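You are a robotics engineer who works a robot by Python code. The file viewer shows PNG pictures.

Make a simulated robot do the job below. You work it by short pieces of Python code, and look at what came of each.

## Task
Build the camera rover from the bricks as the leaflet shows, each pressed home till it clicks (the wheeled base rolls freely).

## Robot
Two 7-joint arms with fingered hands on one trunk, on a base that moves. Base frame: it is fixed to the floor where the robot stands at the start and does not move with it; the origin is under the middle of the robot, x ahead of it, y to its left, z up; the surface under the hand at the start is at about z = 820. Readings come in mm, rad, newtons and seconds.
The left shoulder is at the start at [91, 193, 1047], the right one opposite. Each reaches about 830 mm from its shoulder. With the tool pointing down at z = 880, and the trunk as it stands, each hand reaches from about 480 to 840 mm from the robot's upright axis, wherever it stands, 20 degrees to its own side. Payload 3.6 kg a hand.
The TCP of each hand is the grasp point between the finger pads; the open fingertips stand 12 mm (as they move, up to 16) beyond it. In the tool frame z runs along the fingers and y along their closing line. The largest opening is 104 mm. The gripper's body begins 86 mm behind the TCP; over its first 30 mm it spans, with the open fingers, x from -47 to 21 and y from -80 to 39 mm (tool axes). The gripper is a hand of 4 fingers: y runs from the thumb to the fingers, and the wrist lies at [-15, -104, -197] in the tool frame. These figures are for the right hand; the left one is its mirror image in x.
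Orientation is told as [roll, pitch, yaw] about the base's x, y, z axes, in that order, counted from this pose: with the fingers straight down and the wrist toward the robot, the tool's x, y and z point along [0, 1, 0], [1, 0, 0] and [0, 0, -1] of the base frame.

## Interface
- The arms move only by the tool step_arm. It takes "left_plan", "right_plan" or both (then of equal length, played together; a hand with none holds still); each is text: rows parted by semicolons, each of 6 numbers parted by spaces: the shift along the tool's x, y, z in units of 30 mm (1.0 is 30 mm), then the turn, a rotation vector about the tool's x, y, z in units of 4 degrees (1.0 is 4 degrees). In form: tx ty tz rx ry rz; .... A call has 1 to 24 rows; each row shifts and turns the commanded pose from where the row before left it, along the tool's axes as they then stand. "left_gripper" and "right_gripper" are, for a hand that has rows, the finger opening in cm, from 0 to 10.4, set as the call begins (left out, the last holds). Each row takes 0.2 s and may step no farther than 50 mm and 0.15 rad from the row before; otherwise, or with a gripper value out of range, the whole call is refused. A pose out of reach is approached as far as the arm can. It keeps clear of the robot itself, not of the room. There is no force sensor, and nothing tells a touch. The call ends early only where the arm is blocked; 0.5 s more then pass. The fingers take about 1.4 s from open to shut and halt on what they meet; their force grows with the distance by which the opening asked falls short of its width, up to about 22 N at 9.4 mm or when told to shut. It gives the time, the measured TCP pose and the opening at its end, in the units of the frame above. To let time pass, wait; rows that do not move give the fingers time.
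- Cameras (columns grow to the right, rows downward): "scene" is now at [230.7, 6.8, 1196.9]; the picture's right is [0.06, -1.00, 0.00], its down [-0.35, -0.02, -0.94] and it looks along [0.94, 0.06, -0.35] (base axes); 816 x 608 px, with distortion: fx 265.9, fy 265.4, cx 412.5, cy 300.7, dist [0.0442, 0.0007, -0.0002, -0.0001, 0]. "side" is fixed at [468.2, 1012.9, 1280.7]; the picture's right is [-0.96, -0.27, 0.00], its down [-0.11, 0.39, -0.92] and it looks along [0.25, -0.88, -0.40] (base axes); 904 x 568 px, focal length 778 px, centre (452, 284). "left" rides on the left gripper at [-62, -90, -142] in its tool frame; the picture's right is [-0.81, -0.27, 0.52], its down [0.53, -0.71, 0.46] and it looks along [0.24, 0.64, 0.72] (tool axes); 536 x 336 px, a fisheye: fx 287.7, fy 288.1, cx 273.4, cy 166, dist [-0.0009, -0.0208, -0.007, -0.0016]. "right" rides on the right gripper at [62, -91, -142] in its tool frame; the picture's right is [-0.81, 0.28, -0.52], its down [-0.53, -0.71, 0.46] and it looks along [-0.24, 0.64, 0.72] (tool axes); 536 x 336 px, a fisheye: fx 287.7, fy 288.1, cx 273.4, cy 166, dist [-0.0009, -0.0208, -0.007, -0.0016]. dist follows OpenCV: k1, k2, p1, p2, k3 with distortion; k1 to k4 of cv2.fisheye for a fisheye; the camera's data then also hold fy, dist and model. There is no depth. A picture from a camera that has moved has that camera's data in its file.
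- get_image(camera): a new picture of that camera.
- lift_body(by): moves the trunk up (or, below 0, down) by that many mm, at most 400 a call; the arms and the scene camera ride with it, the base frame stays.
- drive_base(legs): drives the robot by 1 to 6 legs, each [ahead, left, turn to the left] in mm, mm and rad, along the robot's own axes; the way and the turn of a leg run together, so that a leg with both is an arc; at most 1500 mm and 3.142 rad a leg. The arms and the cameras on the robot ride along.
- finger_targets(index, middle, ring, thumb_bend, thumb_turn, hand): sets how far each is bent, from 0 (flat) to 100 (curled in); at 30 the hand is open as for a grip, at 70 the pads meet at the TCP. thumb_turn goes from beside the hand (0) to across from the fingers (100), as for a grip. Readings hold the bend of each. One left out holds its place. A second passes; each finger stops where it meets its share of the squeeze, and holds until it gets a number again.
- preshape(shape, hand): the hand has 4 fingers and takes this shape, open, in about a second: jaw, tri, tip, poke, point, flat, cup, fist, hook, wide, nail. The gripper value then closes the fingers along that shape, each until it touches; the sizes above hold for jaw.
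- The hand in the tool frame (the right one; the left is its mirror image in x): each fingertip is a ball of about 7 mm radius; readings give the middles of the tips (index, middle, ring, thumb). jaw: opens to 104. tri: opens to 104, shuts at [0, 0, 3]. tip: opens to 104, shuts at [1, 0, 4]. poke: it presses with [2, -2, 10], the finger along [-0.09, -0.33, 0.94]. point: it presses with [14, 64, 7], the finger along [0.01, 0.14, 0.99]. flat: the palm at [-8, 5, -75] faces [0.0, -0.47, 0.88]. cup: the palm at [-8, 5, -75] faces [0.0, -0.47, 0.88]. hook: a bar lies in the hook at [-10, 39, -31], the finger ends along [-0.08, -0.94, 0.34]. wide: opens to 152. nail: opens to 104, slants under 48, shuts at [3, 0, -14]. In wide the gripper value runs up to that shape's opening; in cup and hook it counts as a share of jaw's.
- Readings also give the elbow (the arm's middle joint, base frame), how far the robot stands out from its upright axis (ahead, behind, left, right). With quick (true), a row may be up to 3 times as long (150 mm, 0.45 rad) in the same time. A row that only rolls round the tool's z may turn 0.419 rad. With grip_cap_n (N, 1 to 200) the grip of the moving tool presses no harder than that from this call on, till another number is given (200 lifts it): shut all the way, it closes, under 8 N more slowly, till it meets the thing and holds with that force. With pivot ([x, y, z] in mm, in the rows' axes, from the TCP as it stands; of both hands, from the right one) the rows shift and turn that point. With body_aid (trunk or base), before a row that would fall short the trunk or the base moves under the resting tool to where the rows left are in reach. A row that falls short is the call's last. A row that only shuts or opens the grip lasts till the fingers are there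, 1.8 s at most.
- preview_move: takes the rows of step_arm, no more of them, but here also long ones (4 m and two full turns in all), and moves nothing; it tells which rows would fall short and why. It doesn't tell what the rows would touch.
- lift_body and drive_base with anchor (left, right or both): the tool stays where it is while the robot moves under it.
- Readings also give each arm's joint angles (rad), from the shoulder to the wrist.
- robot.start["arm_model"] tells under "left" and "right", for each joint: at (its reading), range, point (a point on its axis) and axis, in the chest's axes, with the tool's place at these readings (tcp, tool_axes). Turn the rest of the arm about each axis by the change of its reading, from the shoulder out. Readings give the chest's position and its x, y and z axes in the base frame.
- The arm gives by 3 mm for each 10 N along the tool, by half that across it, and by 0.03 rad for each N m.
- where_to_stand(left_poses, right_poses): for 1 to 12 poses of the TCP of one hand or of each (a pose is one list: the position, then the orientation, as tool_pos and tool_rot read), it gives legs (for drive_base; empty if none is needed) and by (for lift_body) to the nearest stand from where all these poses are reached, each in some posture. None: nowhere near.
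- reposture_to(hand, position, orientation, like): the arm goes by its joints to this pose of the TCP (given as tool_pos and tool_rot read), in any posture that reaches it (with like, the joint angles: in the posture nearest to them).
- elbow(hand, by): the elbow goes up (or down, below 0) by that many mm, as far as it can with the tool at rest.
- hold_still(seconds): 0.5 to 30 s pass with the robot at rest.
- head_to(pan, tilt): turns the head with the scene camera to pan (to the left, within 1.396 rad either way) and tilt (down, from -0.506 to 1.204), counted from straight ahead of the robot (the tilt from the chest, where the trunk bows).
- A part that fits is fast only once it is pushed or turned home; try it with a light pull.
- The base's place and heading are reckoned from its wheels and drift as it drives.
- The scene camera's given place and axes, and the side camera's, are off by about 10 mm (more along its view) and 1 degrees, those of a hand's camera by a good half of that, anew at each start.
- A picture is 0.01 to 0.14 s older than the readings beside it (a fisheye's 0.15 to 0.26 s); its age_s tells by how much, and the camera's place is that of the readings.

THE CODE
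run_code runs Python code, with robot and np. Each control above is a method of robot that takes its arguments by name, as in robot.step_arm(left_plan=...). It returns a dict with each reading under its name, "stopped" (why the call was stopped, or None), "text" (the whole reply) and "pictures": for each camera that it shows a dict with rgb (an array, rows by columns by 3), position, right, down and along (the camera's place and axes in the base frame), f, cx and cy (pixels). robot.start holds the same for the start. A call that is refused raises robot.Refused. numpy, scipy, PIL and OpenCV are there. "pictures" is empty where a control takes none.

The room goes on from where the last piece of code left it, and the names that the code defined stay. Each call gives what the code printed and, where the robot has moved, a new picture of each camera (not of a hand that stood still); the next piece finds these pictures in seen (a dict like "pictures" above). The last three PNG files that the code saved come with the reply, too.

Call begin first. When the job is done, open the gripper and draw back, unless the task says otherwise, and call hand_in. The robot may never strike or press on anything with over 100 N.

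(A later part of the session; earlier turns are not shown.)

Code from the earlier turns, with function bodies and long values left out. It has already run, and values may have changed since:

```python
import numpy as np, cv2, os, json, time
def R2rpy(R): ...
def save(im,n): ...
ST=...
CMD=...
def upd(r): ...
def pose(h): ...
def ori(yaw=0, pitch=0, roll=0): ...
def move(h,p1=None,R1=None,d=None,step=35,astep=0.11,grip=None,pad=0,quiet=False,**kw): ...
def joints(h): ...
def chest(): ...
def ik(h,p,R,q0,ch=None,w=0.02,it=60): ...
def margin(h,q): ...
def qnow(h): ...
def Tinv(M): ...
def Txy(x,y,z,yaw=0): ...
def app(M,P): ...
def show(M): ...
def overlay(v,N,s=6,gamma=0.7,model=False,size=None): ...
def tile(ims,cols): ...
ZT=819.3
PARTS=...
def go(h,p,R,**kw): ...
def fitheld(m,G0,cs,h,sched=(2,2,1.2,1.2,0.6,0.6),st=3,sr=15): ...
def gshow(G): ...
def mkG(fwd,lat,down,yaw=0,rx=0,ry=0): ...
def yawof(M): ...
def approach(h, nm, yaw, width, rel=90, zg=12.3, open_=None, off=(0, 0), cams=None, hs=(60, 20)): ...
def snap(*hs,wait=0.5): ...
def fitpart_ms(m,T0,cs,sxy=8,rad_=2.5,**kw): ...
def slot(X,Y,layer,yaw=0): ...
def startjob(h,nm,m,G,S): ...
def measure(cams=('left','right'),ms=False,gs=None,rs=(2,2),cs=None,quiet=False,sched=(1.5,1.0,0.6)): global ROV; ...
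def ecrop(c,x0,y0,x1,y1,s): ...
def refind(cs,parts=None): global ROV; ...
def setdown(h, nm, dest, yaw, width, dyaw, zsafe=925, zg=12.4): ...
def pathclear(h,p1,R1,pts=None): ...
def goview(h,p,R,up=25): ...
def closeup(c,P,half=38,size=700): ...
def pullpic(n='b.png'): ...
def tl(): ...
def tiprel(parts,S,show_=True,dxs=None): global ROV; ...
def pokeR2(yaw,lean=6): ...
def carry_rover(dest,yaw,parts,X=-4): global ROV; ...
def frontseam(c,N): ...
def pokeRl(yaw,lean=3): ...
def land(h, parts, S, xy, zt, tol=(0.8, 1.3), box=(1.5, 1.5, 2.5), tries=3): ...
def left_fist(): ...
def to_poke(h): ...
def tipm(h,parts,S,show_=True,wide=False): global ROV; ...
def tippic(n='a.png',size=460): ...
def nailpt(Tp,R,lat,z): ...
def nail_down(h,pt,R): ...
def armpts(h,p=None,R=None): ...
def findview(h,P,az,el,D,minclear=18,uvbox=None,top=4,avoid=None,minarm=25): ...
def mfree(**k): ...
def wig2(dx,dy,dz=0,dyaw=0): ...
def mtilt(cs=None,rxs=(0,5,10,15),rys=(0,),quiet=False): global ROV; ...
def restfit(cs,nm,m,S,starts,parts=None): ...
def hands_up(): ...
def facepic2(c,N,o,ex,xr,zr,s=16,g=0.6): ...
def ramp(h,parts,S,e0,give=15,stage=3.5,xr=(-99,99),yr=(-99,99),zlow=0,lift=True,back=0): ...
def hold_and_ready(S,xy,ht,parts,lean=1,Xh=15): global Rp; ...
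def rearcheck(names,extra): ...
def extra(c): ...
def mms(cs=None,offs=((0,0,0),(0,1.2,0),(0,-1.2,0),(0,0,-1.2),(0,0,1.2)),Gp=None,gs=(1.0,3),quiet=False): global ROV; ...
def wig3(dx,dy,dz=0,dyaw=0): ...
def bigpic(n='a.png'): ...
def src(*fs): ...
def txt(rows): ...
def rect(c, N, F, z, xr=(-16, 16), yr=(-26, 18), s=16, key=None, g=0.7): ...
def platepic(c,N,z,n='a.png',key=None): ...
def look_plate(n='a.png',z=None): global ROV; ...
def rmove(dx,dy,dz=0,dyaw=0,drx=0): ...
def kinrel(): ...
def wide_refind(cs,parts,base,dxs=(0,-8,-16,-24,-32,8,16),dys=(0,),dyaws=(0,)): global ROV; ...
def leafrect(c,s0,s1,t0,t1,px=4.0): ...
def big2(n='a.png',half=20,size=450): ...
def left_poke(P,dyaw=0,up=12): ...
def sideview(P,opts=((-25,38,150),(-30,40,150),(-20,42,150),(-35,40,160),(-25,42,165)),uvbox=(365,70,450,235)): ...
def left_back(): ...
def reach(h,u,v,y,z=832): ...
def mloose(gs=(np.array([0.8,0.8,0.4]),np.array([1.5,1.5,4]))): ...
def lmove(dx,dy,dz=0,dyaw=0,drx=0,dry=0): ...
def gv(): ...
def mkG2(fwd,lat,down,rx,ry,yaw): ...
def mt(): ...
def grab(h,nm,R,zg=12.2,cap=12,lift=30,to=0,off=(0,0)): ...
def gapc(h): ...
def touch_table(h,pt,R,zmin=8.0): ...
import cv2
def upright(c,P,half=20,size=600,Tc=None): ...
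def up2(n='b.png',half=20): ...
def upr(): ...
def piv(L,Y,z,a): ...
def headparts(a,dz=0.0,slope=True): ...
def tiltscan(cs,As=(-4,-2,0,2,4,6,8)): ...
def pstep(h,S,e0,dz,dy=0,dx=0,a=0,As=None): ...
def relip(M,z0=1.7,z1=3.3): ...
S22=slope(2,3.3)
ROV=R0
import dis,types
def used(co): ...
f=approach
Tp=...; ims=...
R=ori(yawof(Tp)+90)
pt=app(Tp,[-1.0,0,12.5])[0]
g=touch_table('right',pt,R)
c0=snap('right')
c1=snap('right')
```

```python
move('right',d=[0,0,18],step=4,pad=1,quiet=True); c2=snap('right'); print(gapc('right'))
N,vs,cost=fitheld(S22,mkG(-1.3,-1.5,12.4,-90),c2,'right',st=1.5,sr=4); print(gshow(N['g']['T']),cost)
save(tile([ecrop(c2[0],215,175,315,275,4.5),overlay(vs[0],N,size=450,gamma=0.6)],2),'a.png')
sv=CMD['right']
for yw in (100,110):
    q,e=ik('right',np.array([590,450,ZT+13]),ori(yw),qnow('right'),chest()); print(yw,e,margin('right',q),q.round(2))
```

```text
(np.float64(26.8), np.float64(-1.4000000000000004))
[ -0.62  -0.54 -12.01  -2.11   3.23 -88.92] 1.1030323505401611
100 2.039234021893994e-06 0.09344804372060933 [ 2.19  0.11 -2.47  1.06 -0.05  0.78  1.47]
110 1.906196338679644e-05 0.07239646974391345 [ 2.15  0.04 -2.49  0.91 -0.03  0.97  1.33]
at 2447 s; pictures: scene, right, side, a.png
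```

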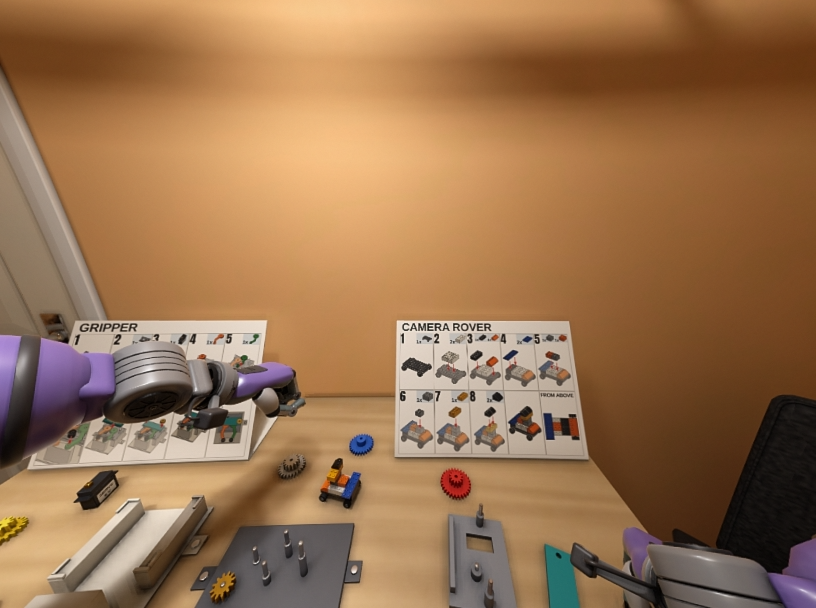

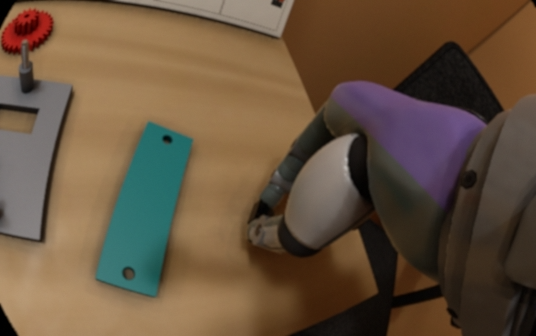

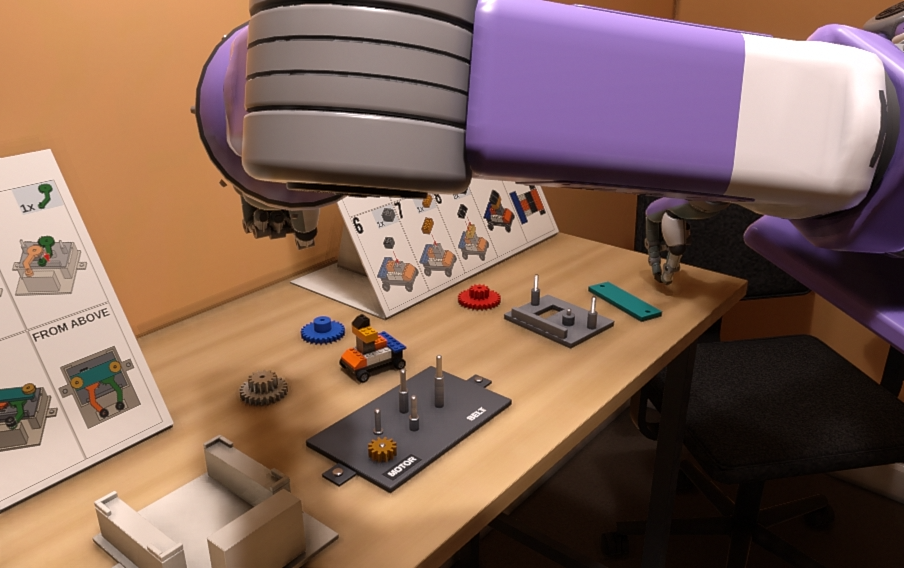

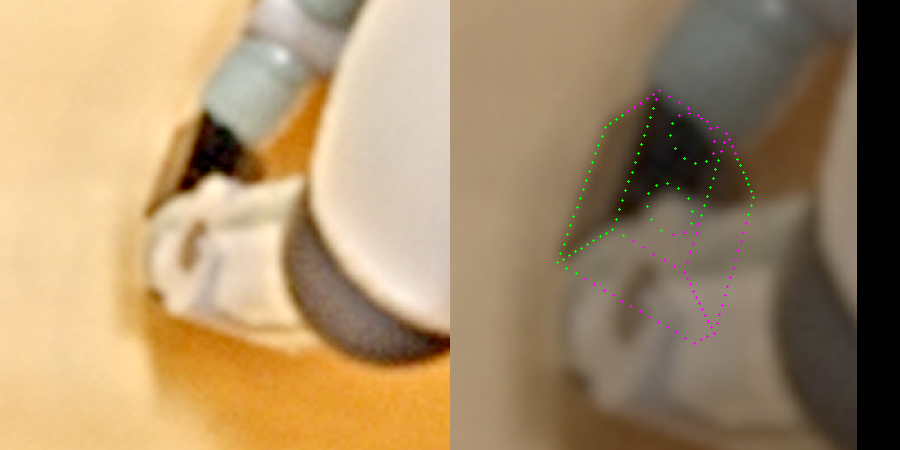

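```python
p=CMD['right'][0].copy(); go('right',[p[0],p[1],925],CMD['right'][1],step=15,quiet=True)
go('right',[520,270,925],ori(35),step=25,astep=0.08,quiet=True); print(gapc('right')); joints('right')
go('right',[590,450,925],ori(103),step=25,astep=0.08,quiet=True); print(gapc('right')); joints('right'); print(pose('right')[0]-CMD['right'][0])
```

```text
(np.float64(25.7), np.float64(-0.8499999999999996))
right [ 2.204  1.07  -1.995  2.131  1.094 -0.73   0.658] elbow [ 278.  -23. 1200.]
(np.float64(26.4), np.float64(-0.8999999999999995))
right [ 1.974  0.33  -1.63   1.164  2.119 -1.133 -1.122] elbow [ 411.  160. 1152.]
[-6.845  4.521 -2.4  ]
at 2455 s; pictures: scene, right, side
```

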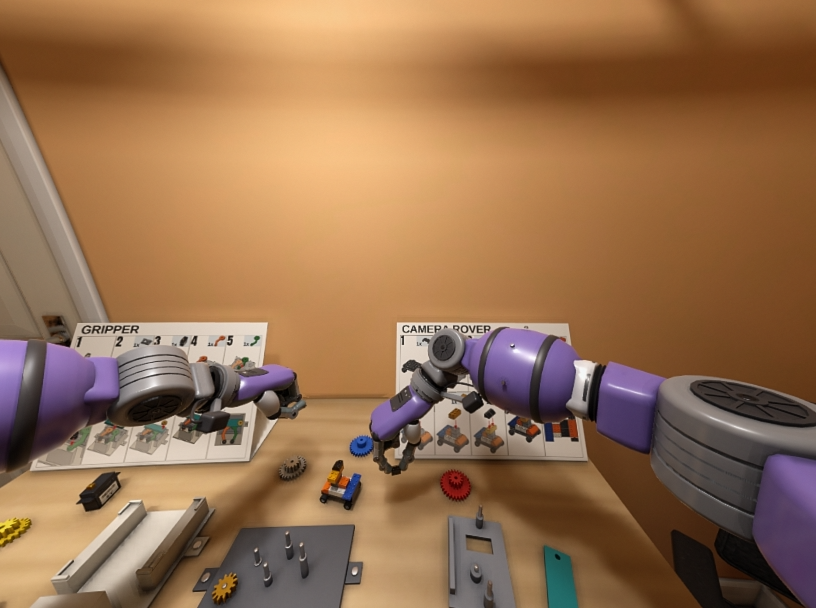

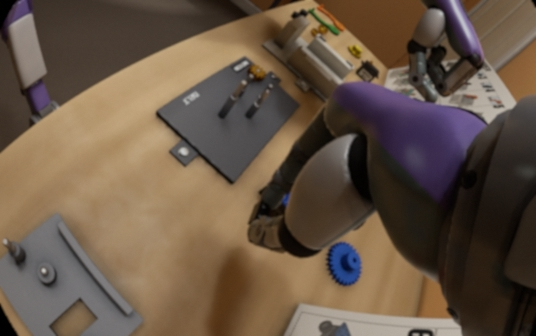

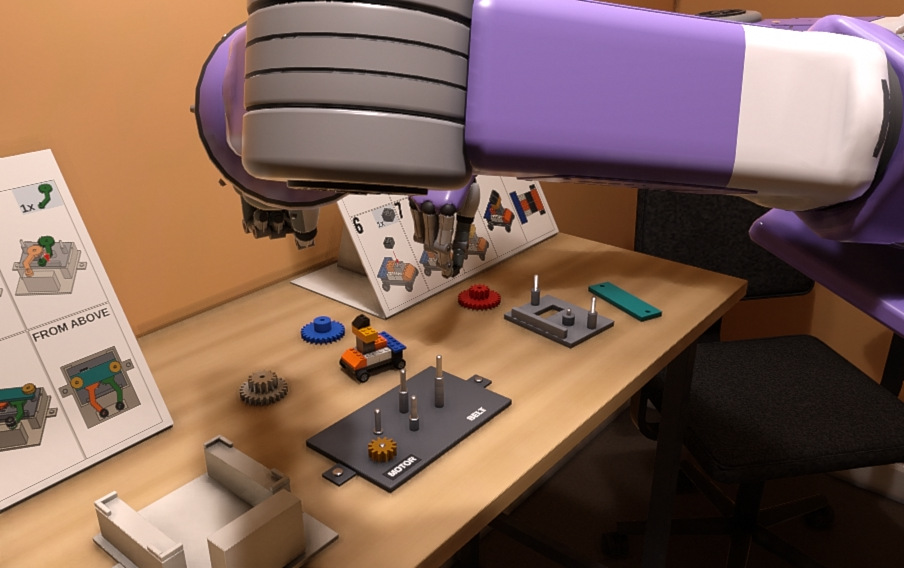

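```python
ims=setdown('right','slope1',(590,450),103,16,-90,zg=12.3); save(tile(ims,3),'a.png')
```

```text
right [583.9 455.8 832.3] [  0.   -0.1 103.4] err [-6.1  5.8 -0.9] [0.11 0.03 0.36] open 12.6 stop None t 2460.5
staged [585.31 456.66 819.3   -0.     0.    13.63] 0.8
at 2466 s; pictures: scene, right, side, a.png
```

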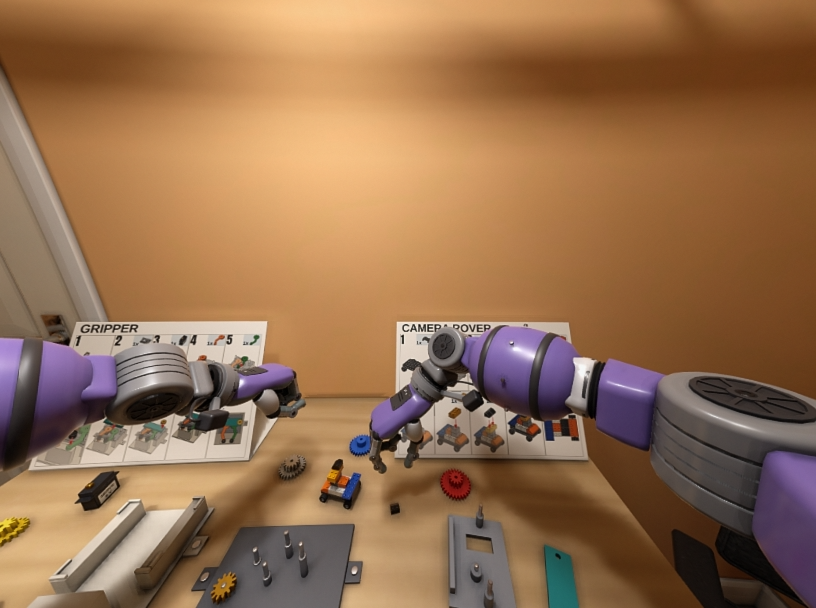

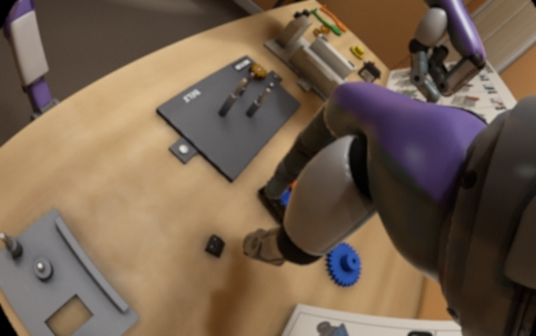

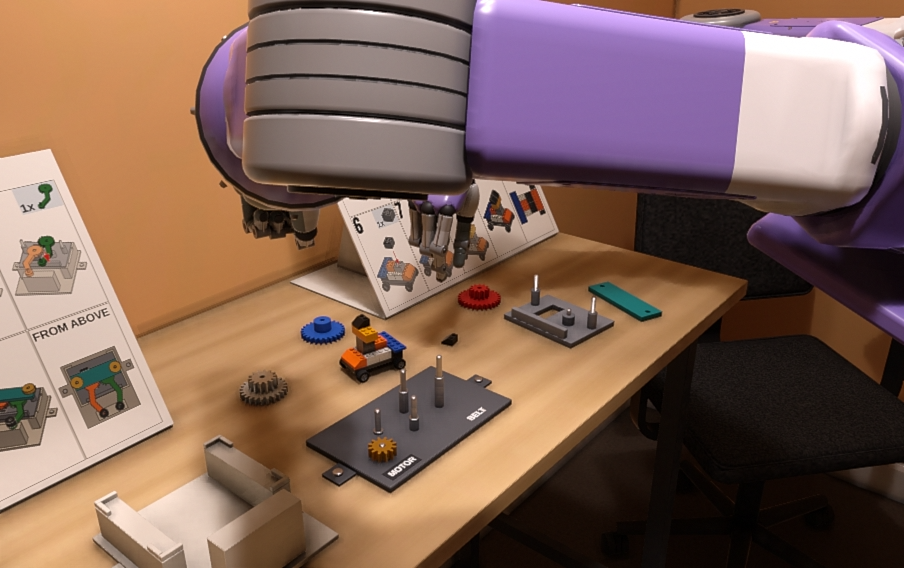

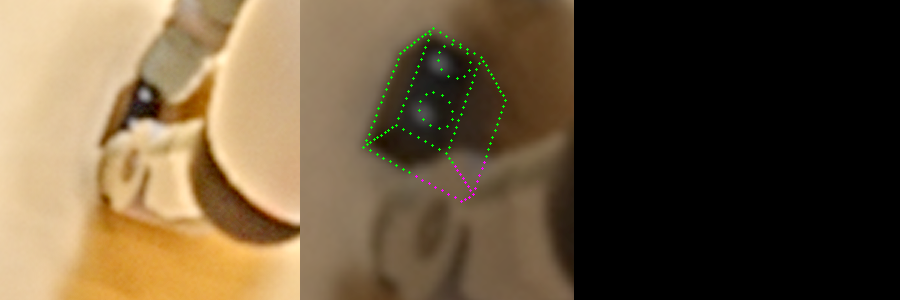

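```python
Tp=PARTS['slope1'][1]; R=ori(yawof(Tp))
go('right',[Tp[0,3],Tp[1,3],925],R,step=25,astep=0.09,quiet=True); upd(robot.preshape(shape='nail',hand='right')); move('right',grip=30,pad=5,quiet=True)
joints('right'); print(ST['right_fingertips'],ST['right_opening'])
ims=[]
for hh in (50,22):
    go('right',nailpt(Tp,R,0,ZT-5.8+hh),R,step=15,quiet=True); cs=snap('right')
    N,vs,cost=fitpart_ms(S22,Tp,cs); Tp=N['o']['T'].copy(); print(show(Tp),round(cost,2),(pose('right')[0]-CMD['right'][0]).round(1))
    ims+= [closeup(cs[0],Tp[:3,3]+[0,0,5],22,440)[:440,:440],overlay(vs[0],N,size=440,gamma=0.6)]
PARTS['slope1']=(S22,Tp); save(tile(ims,2),'a.png'); joints('right')
Pv=Tp[:3,3]+[0,0,8]
for az,el_,D in ((-70,35,190),(-60,40,190),(-70,45,190),(-55,35,200),(-80,40,200)):
    r=findview('left',Pv,az,el_,D,top=1,uvbox=(365,70,470,235)); print(az,el_,D,[x[2] for x in r])
```

```text
right [ 2.288  0.302 -2.049  1.78   1.002 -0.969  1.517] elbow [ 404.  169. 1236.]
[[1.7, 22.5, -13.8], [-8.5, -4.3, -46.5], [-24.7, -6.6, -55.9], [0.9, -22.5, -15.7]] 30.8
[586.95 453.63 819.3   -0.     0.    14.01] 0.61 [-5.6  3.8 -1.4]
[587.54 455.94 819.3   -0.     0.    14.36] 0.45 [-4.9  6.2 -0.9]
right [ 2.091  0.272 -2.1    1.679  0.792 -0.915  1.593] elbow [ 414.  174. 1176.]
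-70 35 190 []
-60 40 190 []
-70 45 190 []
-55 35 200 []
-80 40 200 [{'clear': 20, 'hand': 27, 'ypr': (-78, -22, 28), 'uv': [467.0, 98.0], 'mg': 0.15, 'arm': 94, 'p': [708.0, 513.0, 899.0]}]
at 2477 s; pictures: scene, right, side, a.png
```

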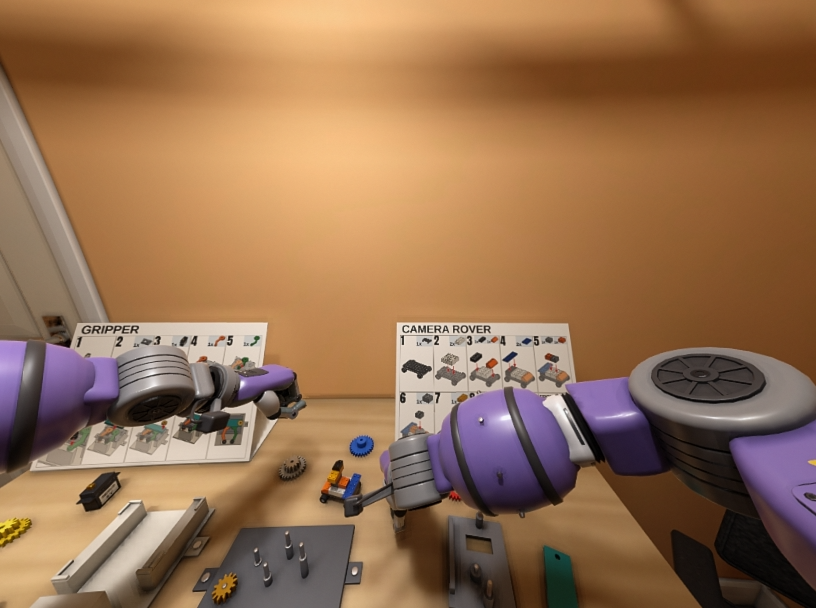

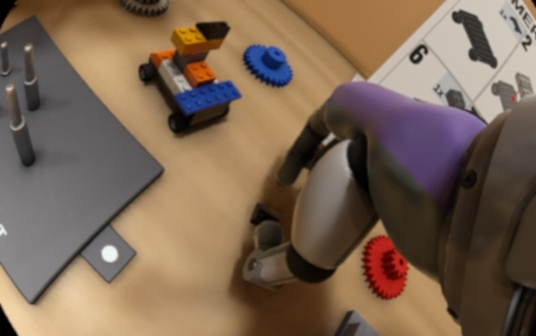

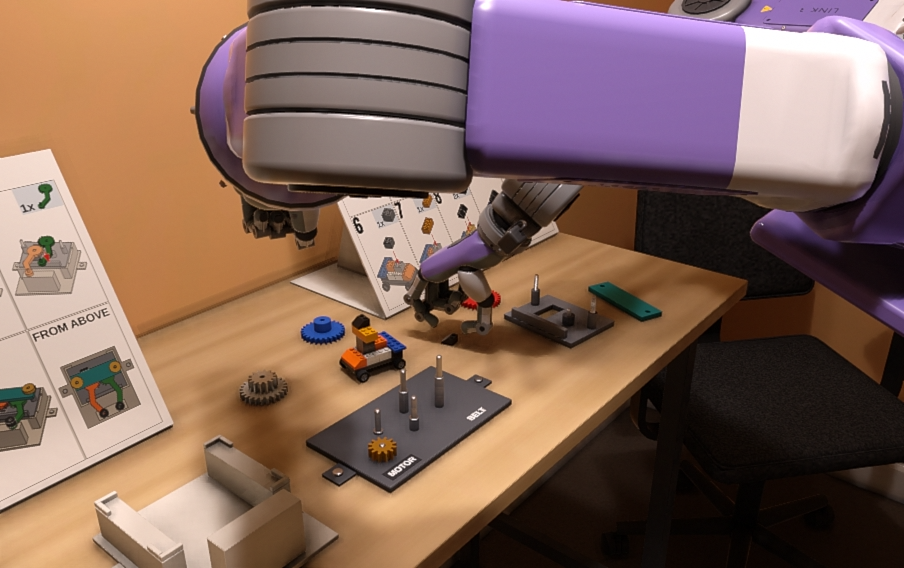

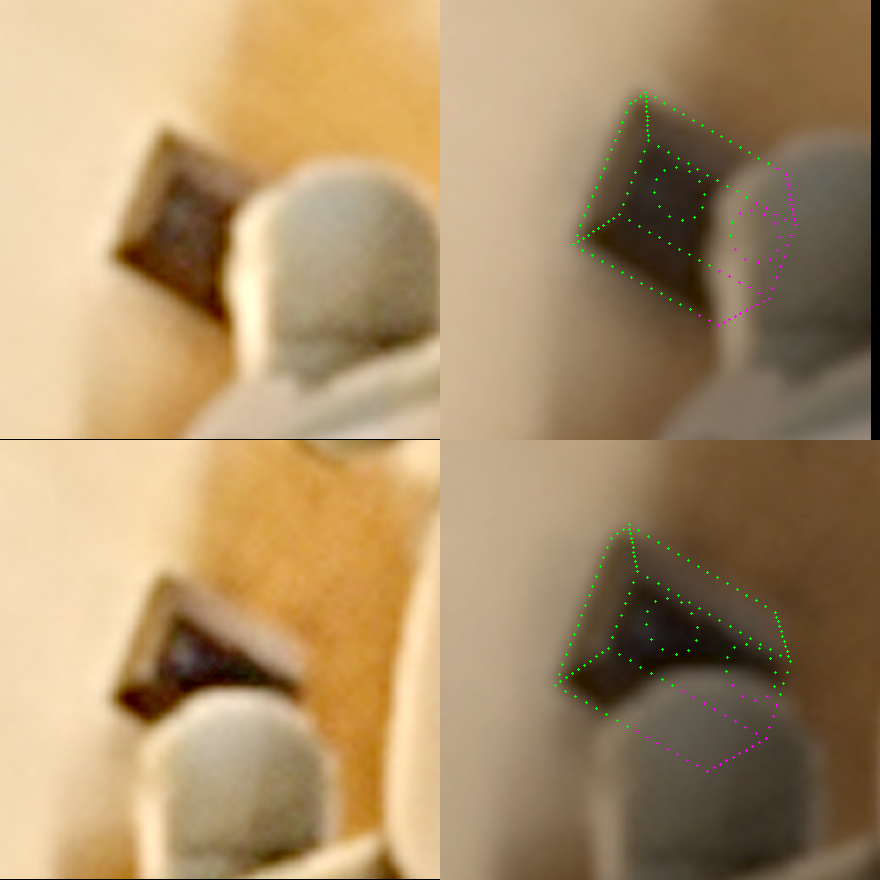

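```python
R=ori(yawof(Tp)); pt=nailpt(Tp,R,0,ZT-5.8)
nail_down('right',pt,R)
def sidecrop(box=(415,300,505,355),s=10):
    im=robot.get_image(camera='side')['pictures']['side']['rgb']; x0,y0,x1,y1=box
    im=cv2.resize(im[y0:y1,x0:x1],None,fx=s,fy=s,interpolation=cv2.INTER_CUBIC).astype(float); return (255*np.clip(im/np.percentile(im,99),0,1)**0.6).astype(np.uint8)
s0=sidecrop(); c0=snap('right')
move('right',grip=0,pad=6,grip_cap_n=5,quiet=True); c1=snap('right'); s1=sidecrop(); print(gapc('right'),ST['right_opening'],ST['right_fingertips'],pose('right')[0]-pt)
save(np.vstack([s0,s1]),'a.png'); save(tile([ecrop(x[0],225,165,325,265,4.5) for x in(c0,c1)],2),'b.png')
```

```text
[(-1.2, 0.1), (-3.1, 0.2), (-4.8, 0.5), (-6.7, 0.6), (-6.1, 3.2)] xy err [-1.1 -0.1] [1.4, 22.2, -13.6] [2.1, -21.6, -15.2]
(np.float64(26.700000000000003), np.float64(-1.0499999999999998)) 11.9 [[2.7, 12.3, -14.0], [-8.5, -3.0, -56.6], [-24.5, -4.8, -64.0], [3.8, -14.4, -15.5]] [-1.317  0.954 -0.9  ]
at 2489 s; pictures: scene, right, side, a.png, b.png
```

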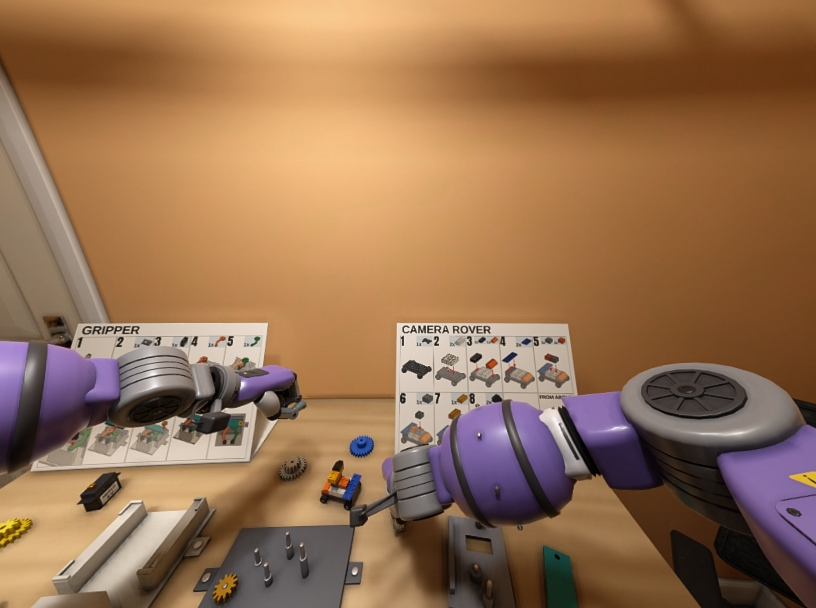

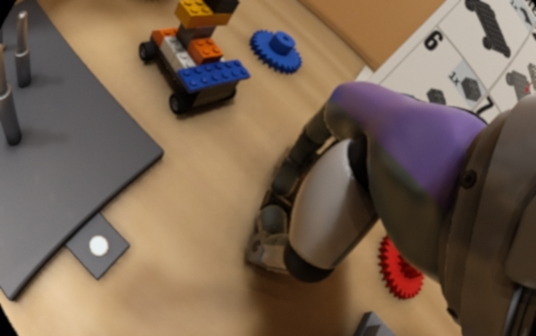

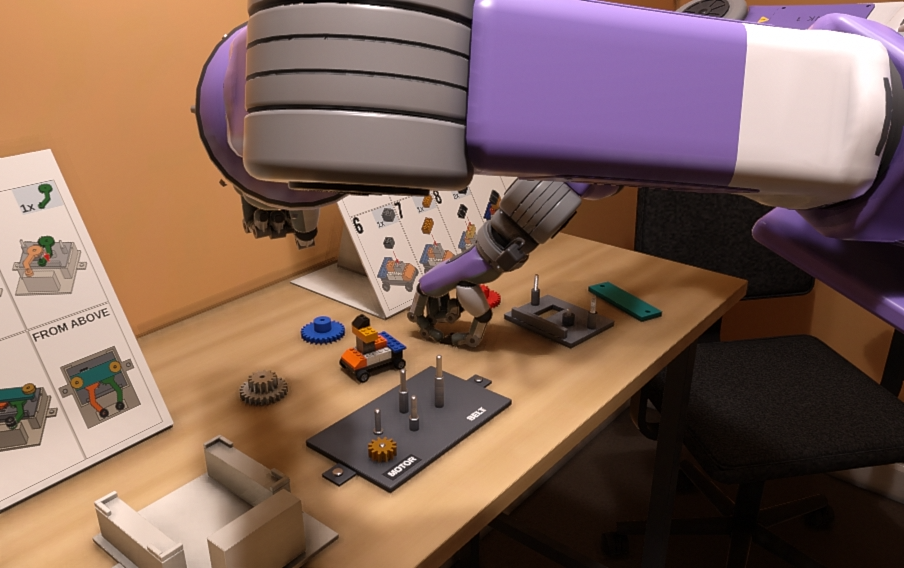

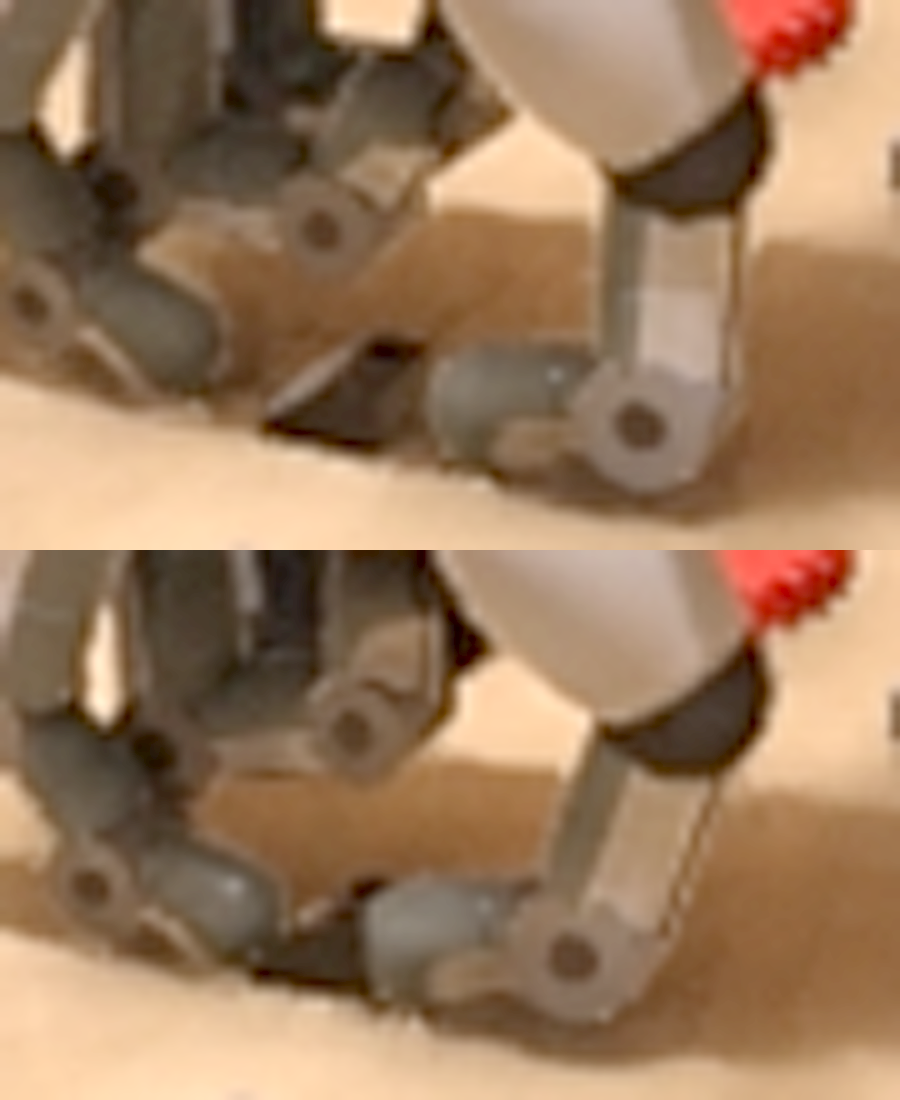

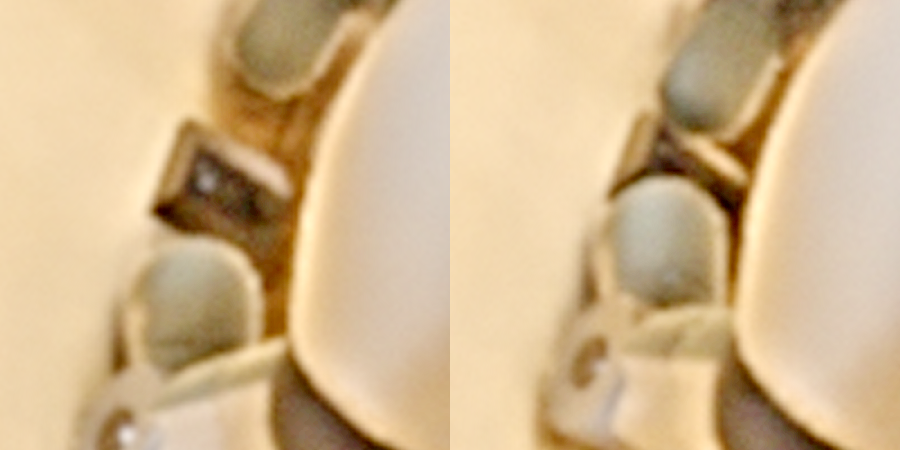

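```python
move('right',d=[0,0,9],step=2,pad=1,quiet=True); c2=snap('right'); s2=sidecrop(); print(gapc('right'),ST['right_fingertips'],pose('right')[0]-pt)
upd(robot.hold_still(seconds=3)); c3=snap('right'); s3=sidecrop(); print(gapc('right'))
save(np.vstack([s2,s3]),'a.png'); save(tile([ecrop(x[0],225,165,325,265,4.5) for x in(c2,c3)],2),'b.png')
```

```text
(np.float64(26.5), np.float64(-1.1500000000000004)) [[3.4, 12.1, -13.2], [-8.5, -3.0, -56.6], [-24.5, -4.8, -64.0], [3.8, -14.4, -15.5]] [-0.384  0.814  5.1  ]
(np.float64(26.5), np.float64(-1.1500000000000004))
at 2495 s; pictures: scene, right, side, a.png, b.png
```

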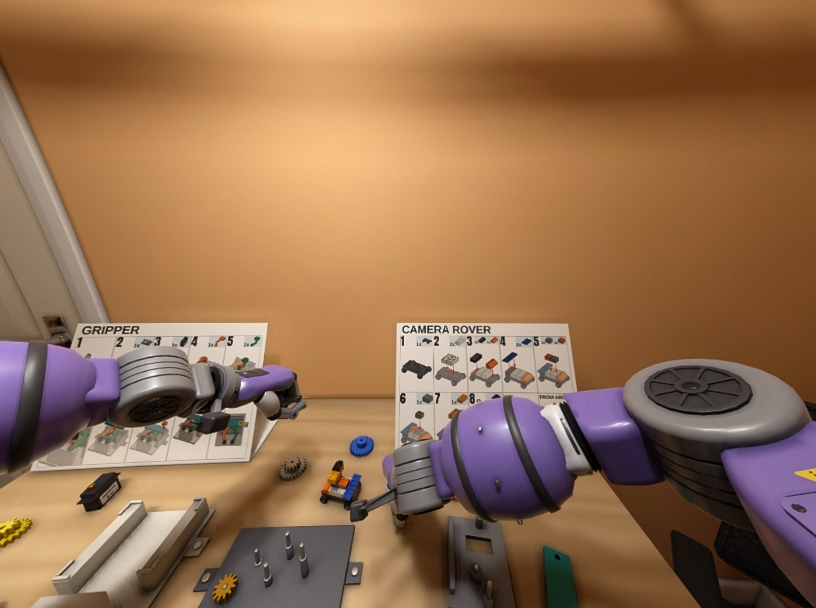

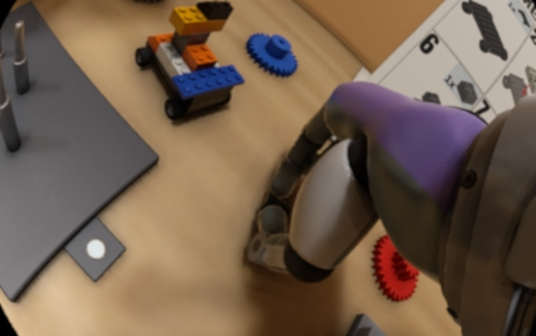

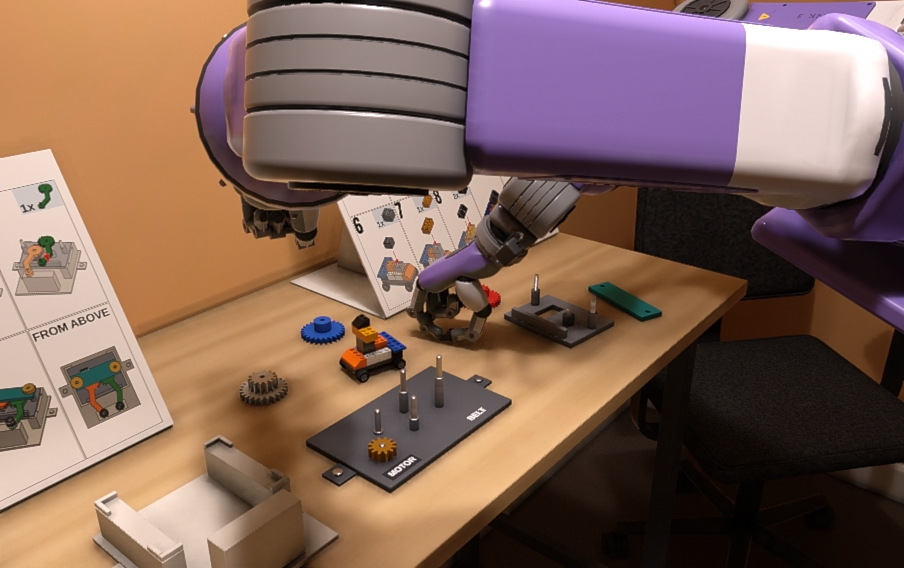

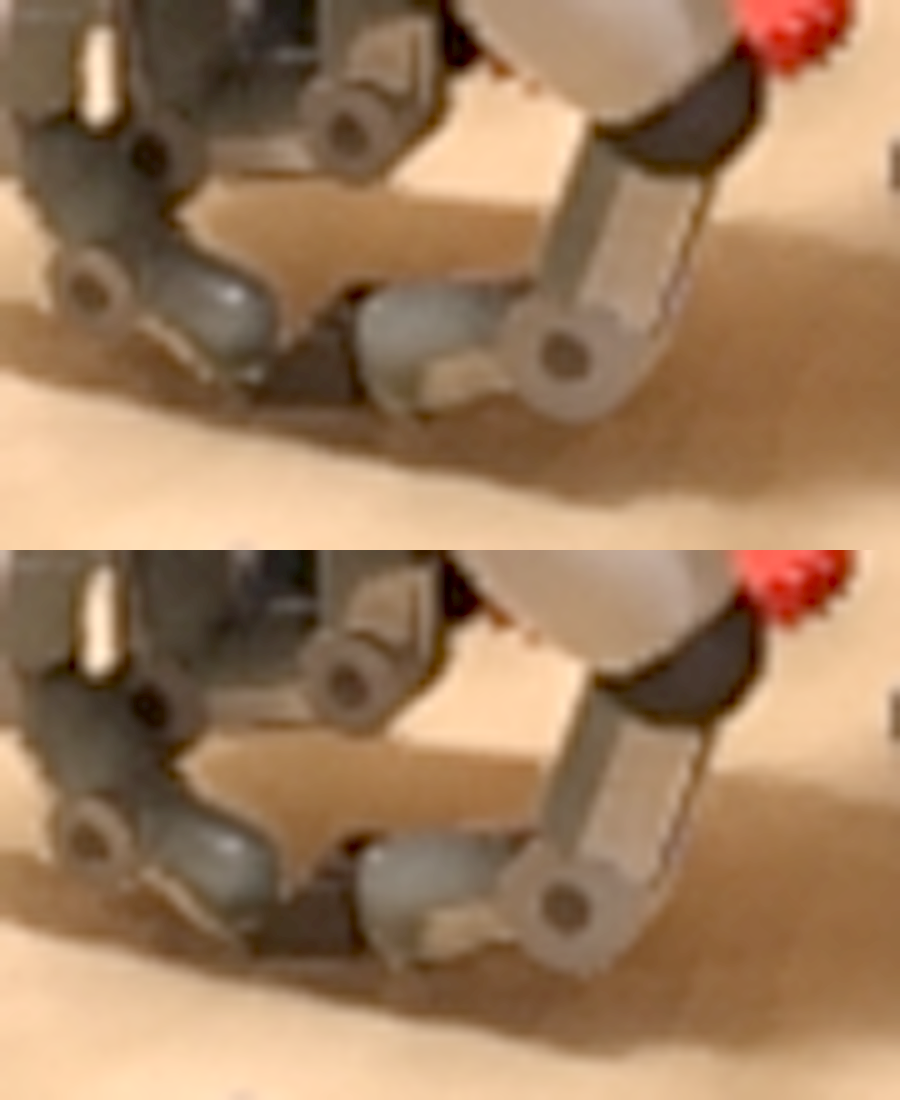

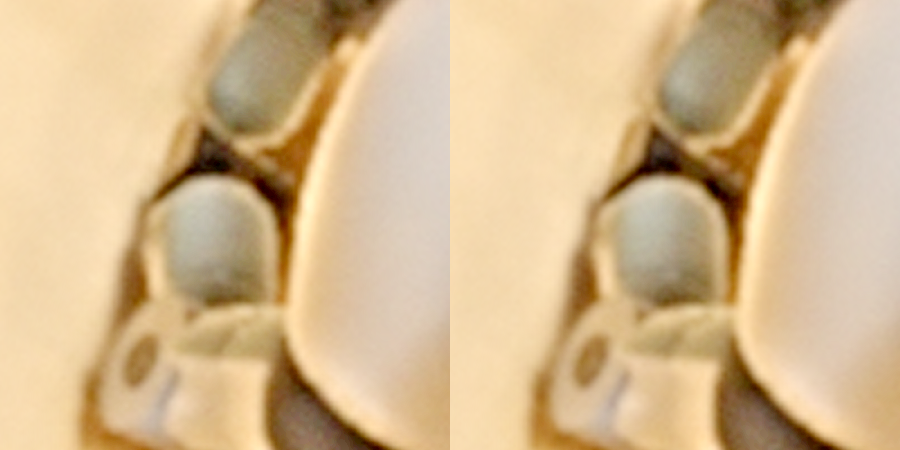

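```python
move('right',d=[0,0,8],step=3,quiet=True)
p=CMD['right'][0].copy(); go('right',p,ori(75.5,-8),astep=0.05,quiet=True); print(gapc('right'),R2rpy(pose('right')[1])); joints('right')
Pv=pose('right')[0]+pose('right')[1]@[3,-1,-11]
for az,el_,D in ((-20,30,180),(-25,35,180),(-20,40,180),(-30,40,180),(-20,45,180),(-20,55,190)):
    r=findview('left',Pv,az,el_,D,top=1,uvbox=(365,70,470,255)); print(az,el_,D,[x[2] for x in r])
print(pose('right')[1].round(2))
```

```text
(np.float64(26.5), np.float64(-1.1500000000000004)) [-0.002 -0.14   1.316]
right [ 2.271  0.183 -2.58   1.384  0.581  0.342  1.192] elbow [ 415.  195. 1215.]
-20 30 180 []
-25 35 180 []
-20 40 180 []
-30 40 180 []
-20 45 180 []
-20 55 190 [{'clear': 22, 'hand': 33, 'ypr': (-22, -4, 34), 'uv': [463.0, 77.0], 'mg': 0.45, 'arm': 90, 'p': [624.0, 578.0, 916.0]}]
[[-0.97  0.25  0.04]
 [ 0.25  0.96  0.13]
 [-0.    0.14 -0.99]]
at 2500 s; pictures: scene, right, side
```

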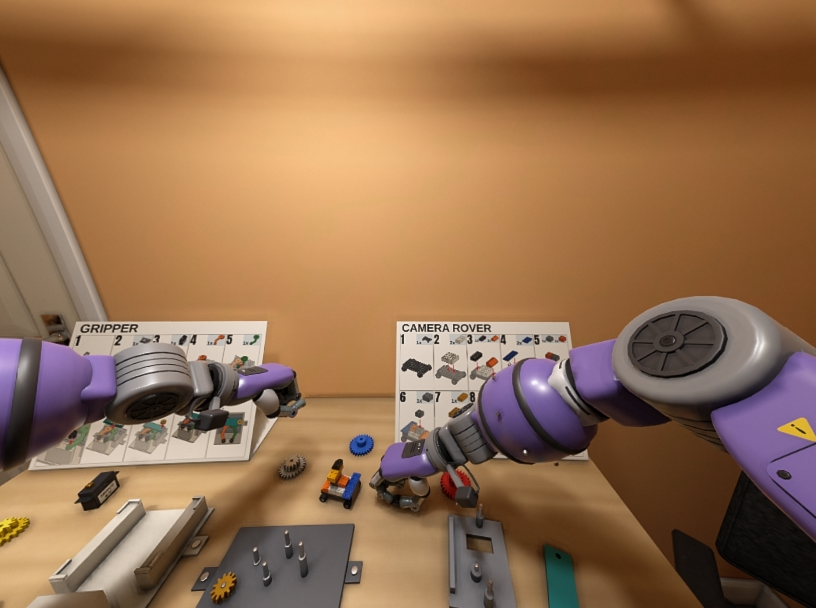

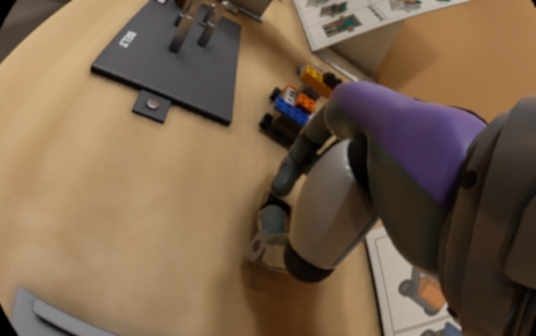

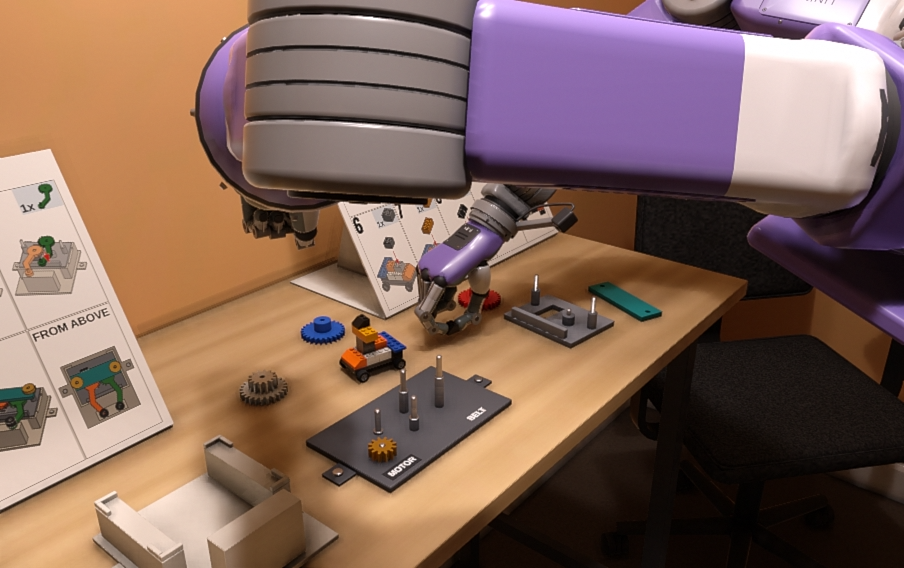

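```python
S=slot(8,8,4)
G0=mkG(-1.2,2.6,-6.2,0,0,8); print(gshow(G0))
Tt=ROV@S@Txy(0,0,2)@Tinv(G0); print(Tt[:3,3],R2rpy(Tt[:3,:3]))
av=np.vstack([armpts('right',Tt[:3,3],Tt[:3,:3]),armpts('right',Tt[:3,3]+[0,0,25],Tt[:3,:3])])
Pv=app(ROV@S,[0,0,3])[0]; VW={}
for az,el_,D in ((-15,20,170),(-20,25,170),(-15,35,170),(-25,35,170),(-15,45,170),(-15,55,180),(-15,62,180),(-35,50,170),(-60,40,170),(-75,30,160)):
    r=findview('left',Pv,az,el_,D,top=1,uvbox=(365,60,470,255),avoid=av); print(az,el_,D,[x[2] for x in r])
    if r: VW[(az,el_)]=r[0]
```

```text
[-1.2  2.6  6.2  0.   8.   0. ]
[610.546 571.483 870.127] [ 0.    -0.14   1.322]
-15 20 170 [{'clear': 26, 'hand': 46, 'ypr': (-6, -40, 22), 'uv': [467.0, 86.0], 'mg': 0.42, 'arm': 71, 'p': [606.0, 710.0, 910.0]}]
-20 25 170 [{'clear': 28, 'hand': 35, 'ypr': (-14, -34, 22), 'uv': [453.0, 93.0], 'mg': 0.47, 'arm': 81, 'p': [625.0, 699.0, 909.0]}]
-15 35 170 [{'clear': 32, 'hand': 48, 'ypr': (2, -28, 10), 'uv': [466.0, 125.0], 'mg': 0.45, 'arm': 92, 'p': [613.0, 699.0, 902.0]}]
-25 35 170 [{'clear': 35, 'hand': 42, 'ypr': (-14, -28, 16), 'uv': [464.0, 118.0], 'mg': 0.55, 'arm': 97, 'p': [641.0, 694.0, 910.0]}]
-15 45 170 [{'clear': 35, 'hand': 42, 'ypr': (2, -16, 10), 'uv': [453.0, 123.0], 'mg': 0.52, 'arm': 84, 'p': [613.0, 694.0, 896.0]}]
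-15 55 180 [{'clear': 38, 'hand': 45, 'ypr': (10, -4, 10), 'uv': [459.0, 114.0], 'mg': 0.47, 'arm': 74, 'p': [592.0, 701.0, 899.0]}]
-15 62 180 [{'clear': 23, 'hand': 30, 'ypr': (2, 2, 16), 'uv': [452.0, 112.0], 'mg': 0.4, 'arm': 56, 'p': [610.0, 696.0, 911.0]}]
-35 50 170 [{'clear': 37, 'hand': 44, 'ypr': (-14, -10, 10), 'uv': [457.0, 117.0], 'mg': 0.45, 'arm': 71, 'p': [650.0, 691.0, 893.0]}]
-60 40 170 [{'clear': 29, 'hand': 36, 'ypr': (-46, -16, 22), 'uv': [461.0, 65.0], 'mg': 0.36, 'arm': 84, 'p': [707.0, 676.0, 905.0]}]
-75 30 160 [{'clear': 23, 'hand': 30, 'ypr': (-62, -28, 22), 'uv': [470.0, 70.0], 'mg': 0.06, 'arm': 99, 'p': [735.0, 639.0, 903.0]}]
at 2500 s; pictures: none, as the robot has not moved
```

```python
goview('left',*VW[(-15,35)][:2])
cs=snap('left'); refind(cs)
startjob('right','slope1',S22,G0,S)
Tt=ROV@S@Txy(0,3,22)@Tinv(G0); e=pose('right')[0]-CMD['right'][0]; print(e)
p=CMD['right'][0].copy(); go('right',[p[0],p[1],Tt[2,3]+10],CMD['right'][1],step=8,quiet=True)
go('right',Tt[:3,3]-e+[0,0,8],Tt[:3,:3],step=10,quiet=True); print(gapc('right')); joints('right')
go('right',Tt[:3,3]-(pose('right')[0]-CMD['right'][0]),Tt[:3,:3],step=4,quiet=True)
measure(sched=(3,2,2,1.2,1.2,0.6),gs=(2,5)); big2('a.png'); up2('b.png',half=28)
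```

```text
rover [614.34 562.64  75.48] [1.46, 1.46, 1.46, 1.88, 1.46]
[-5.546  5.312 -2.38 ]
(np.float64(26.5), np.float64(-1.1500000000000004))
right [ 2.276 -0.024 -2.361  1.152 -0.07   0.391  1.981] elbow [ 414.  263. 1221.]
rel [ 2.24  5.42 24.87  1.57  2.7   1.36] G [-0.58  4.65  7.13  1.77 10.76  1.21] rov [614.08 562.23  75.66] e [-6.3  6.6 -1.6] cost [1.6, 0.92]
at 2510 s; pictures: scene, right, left, side, a.png, b.png
```

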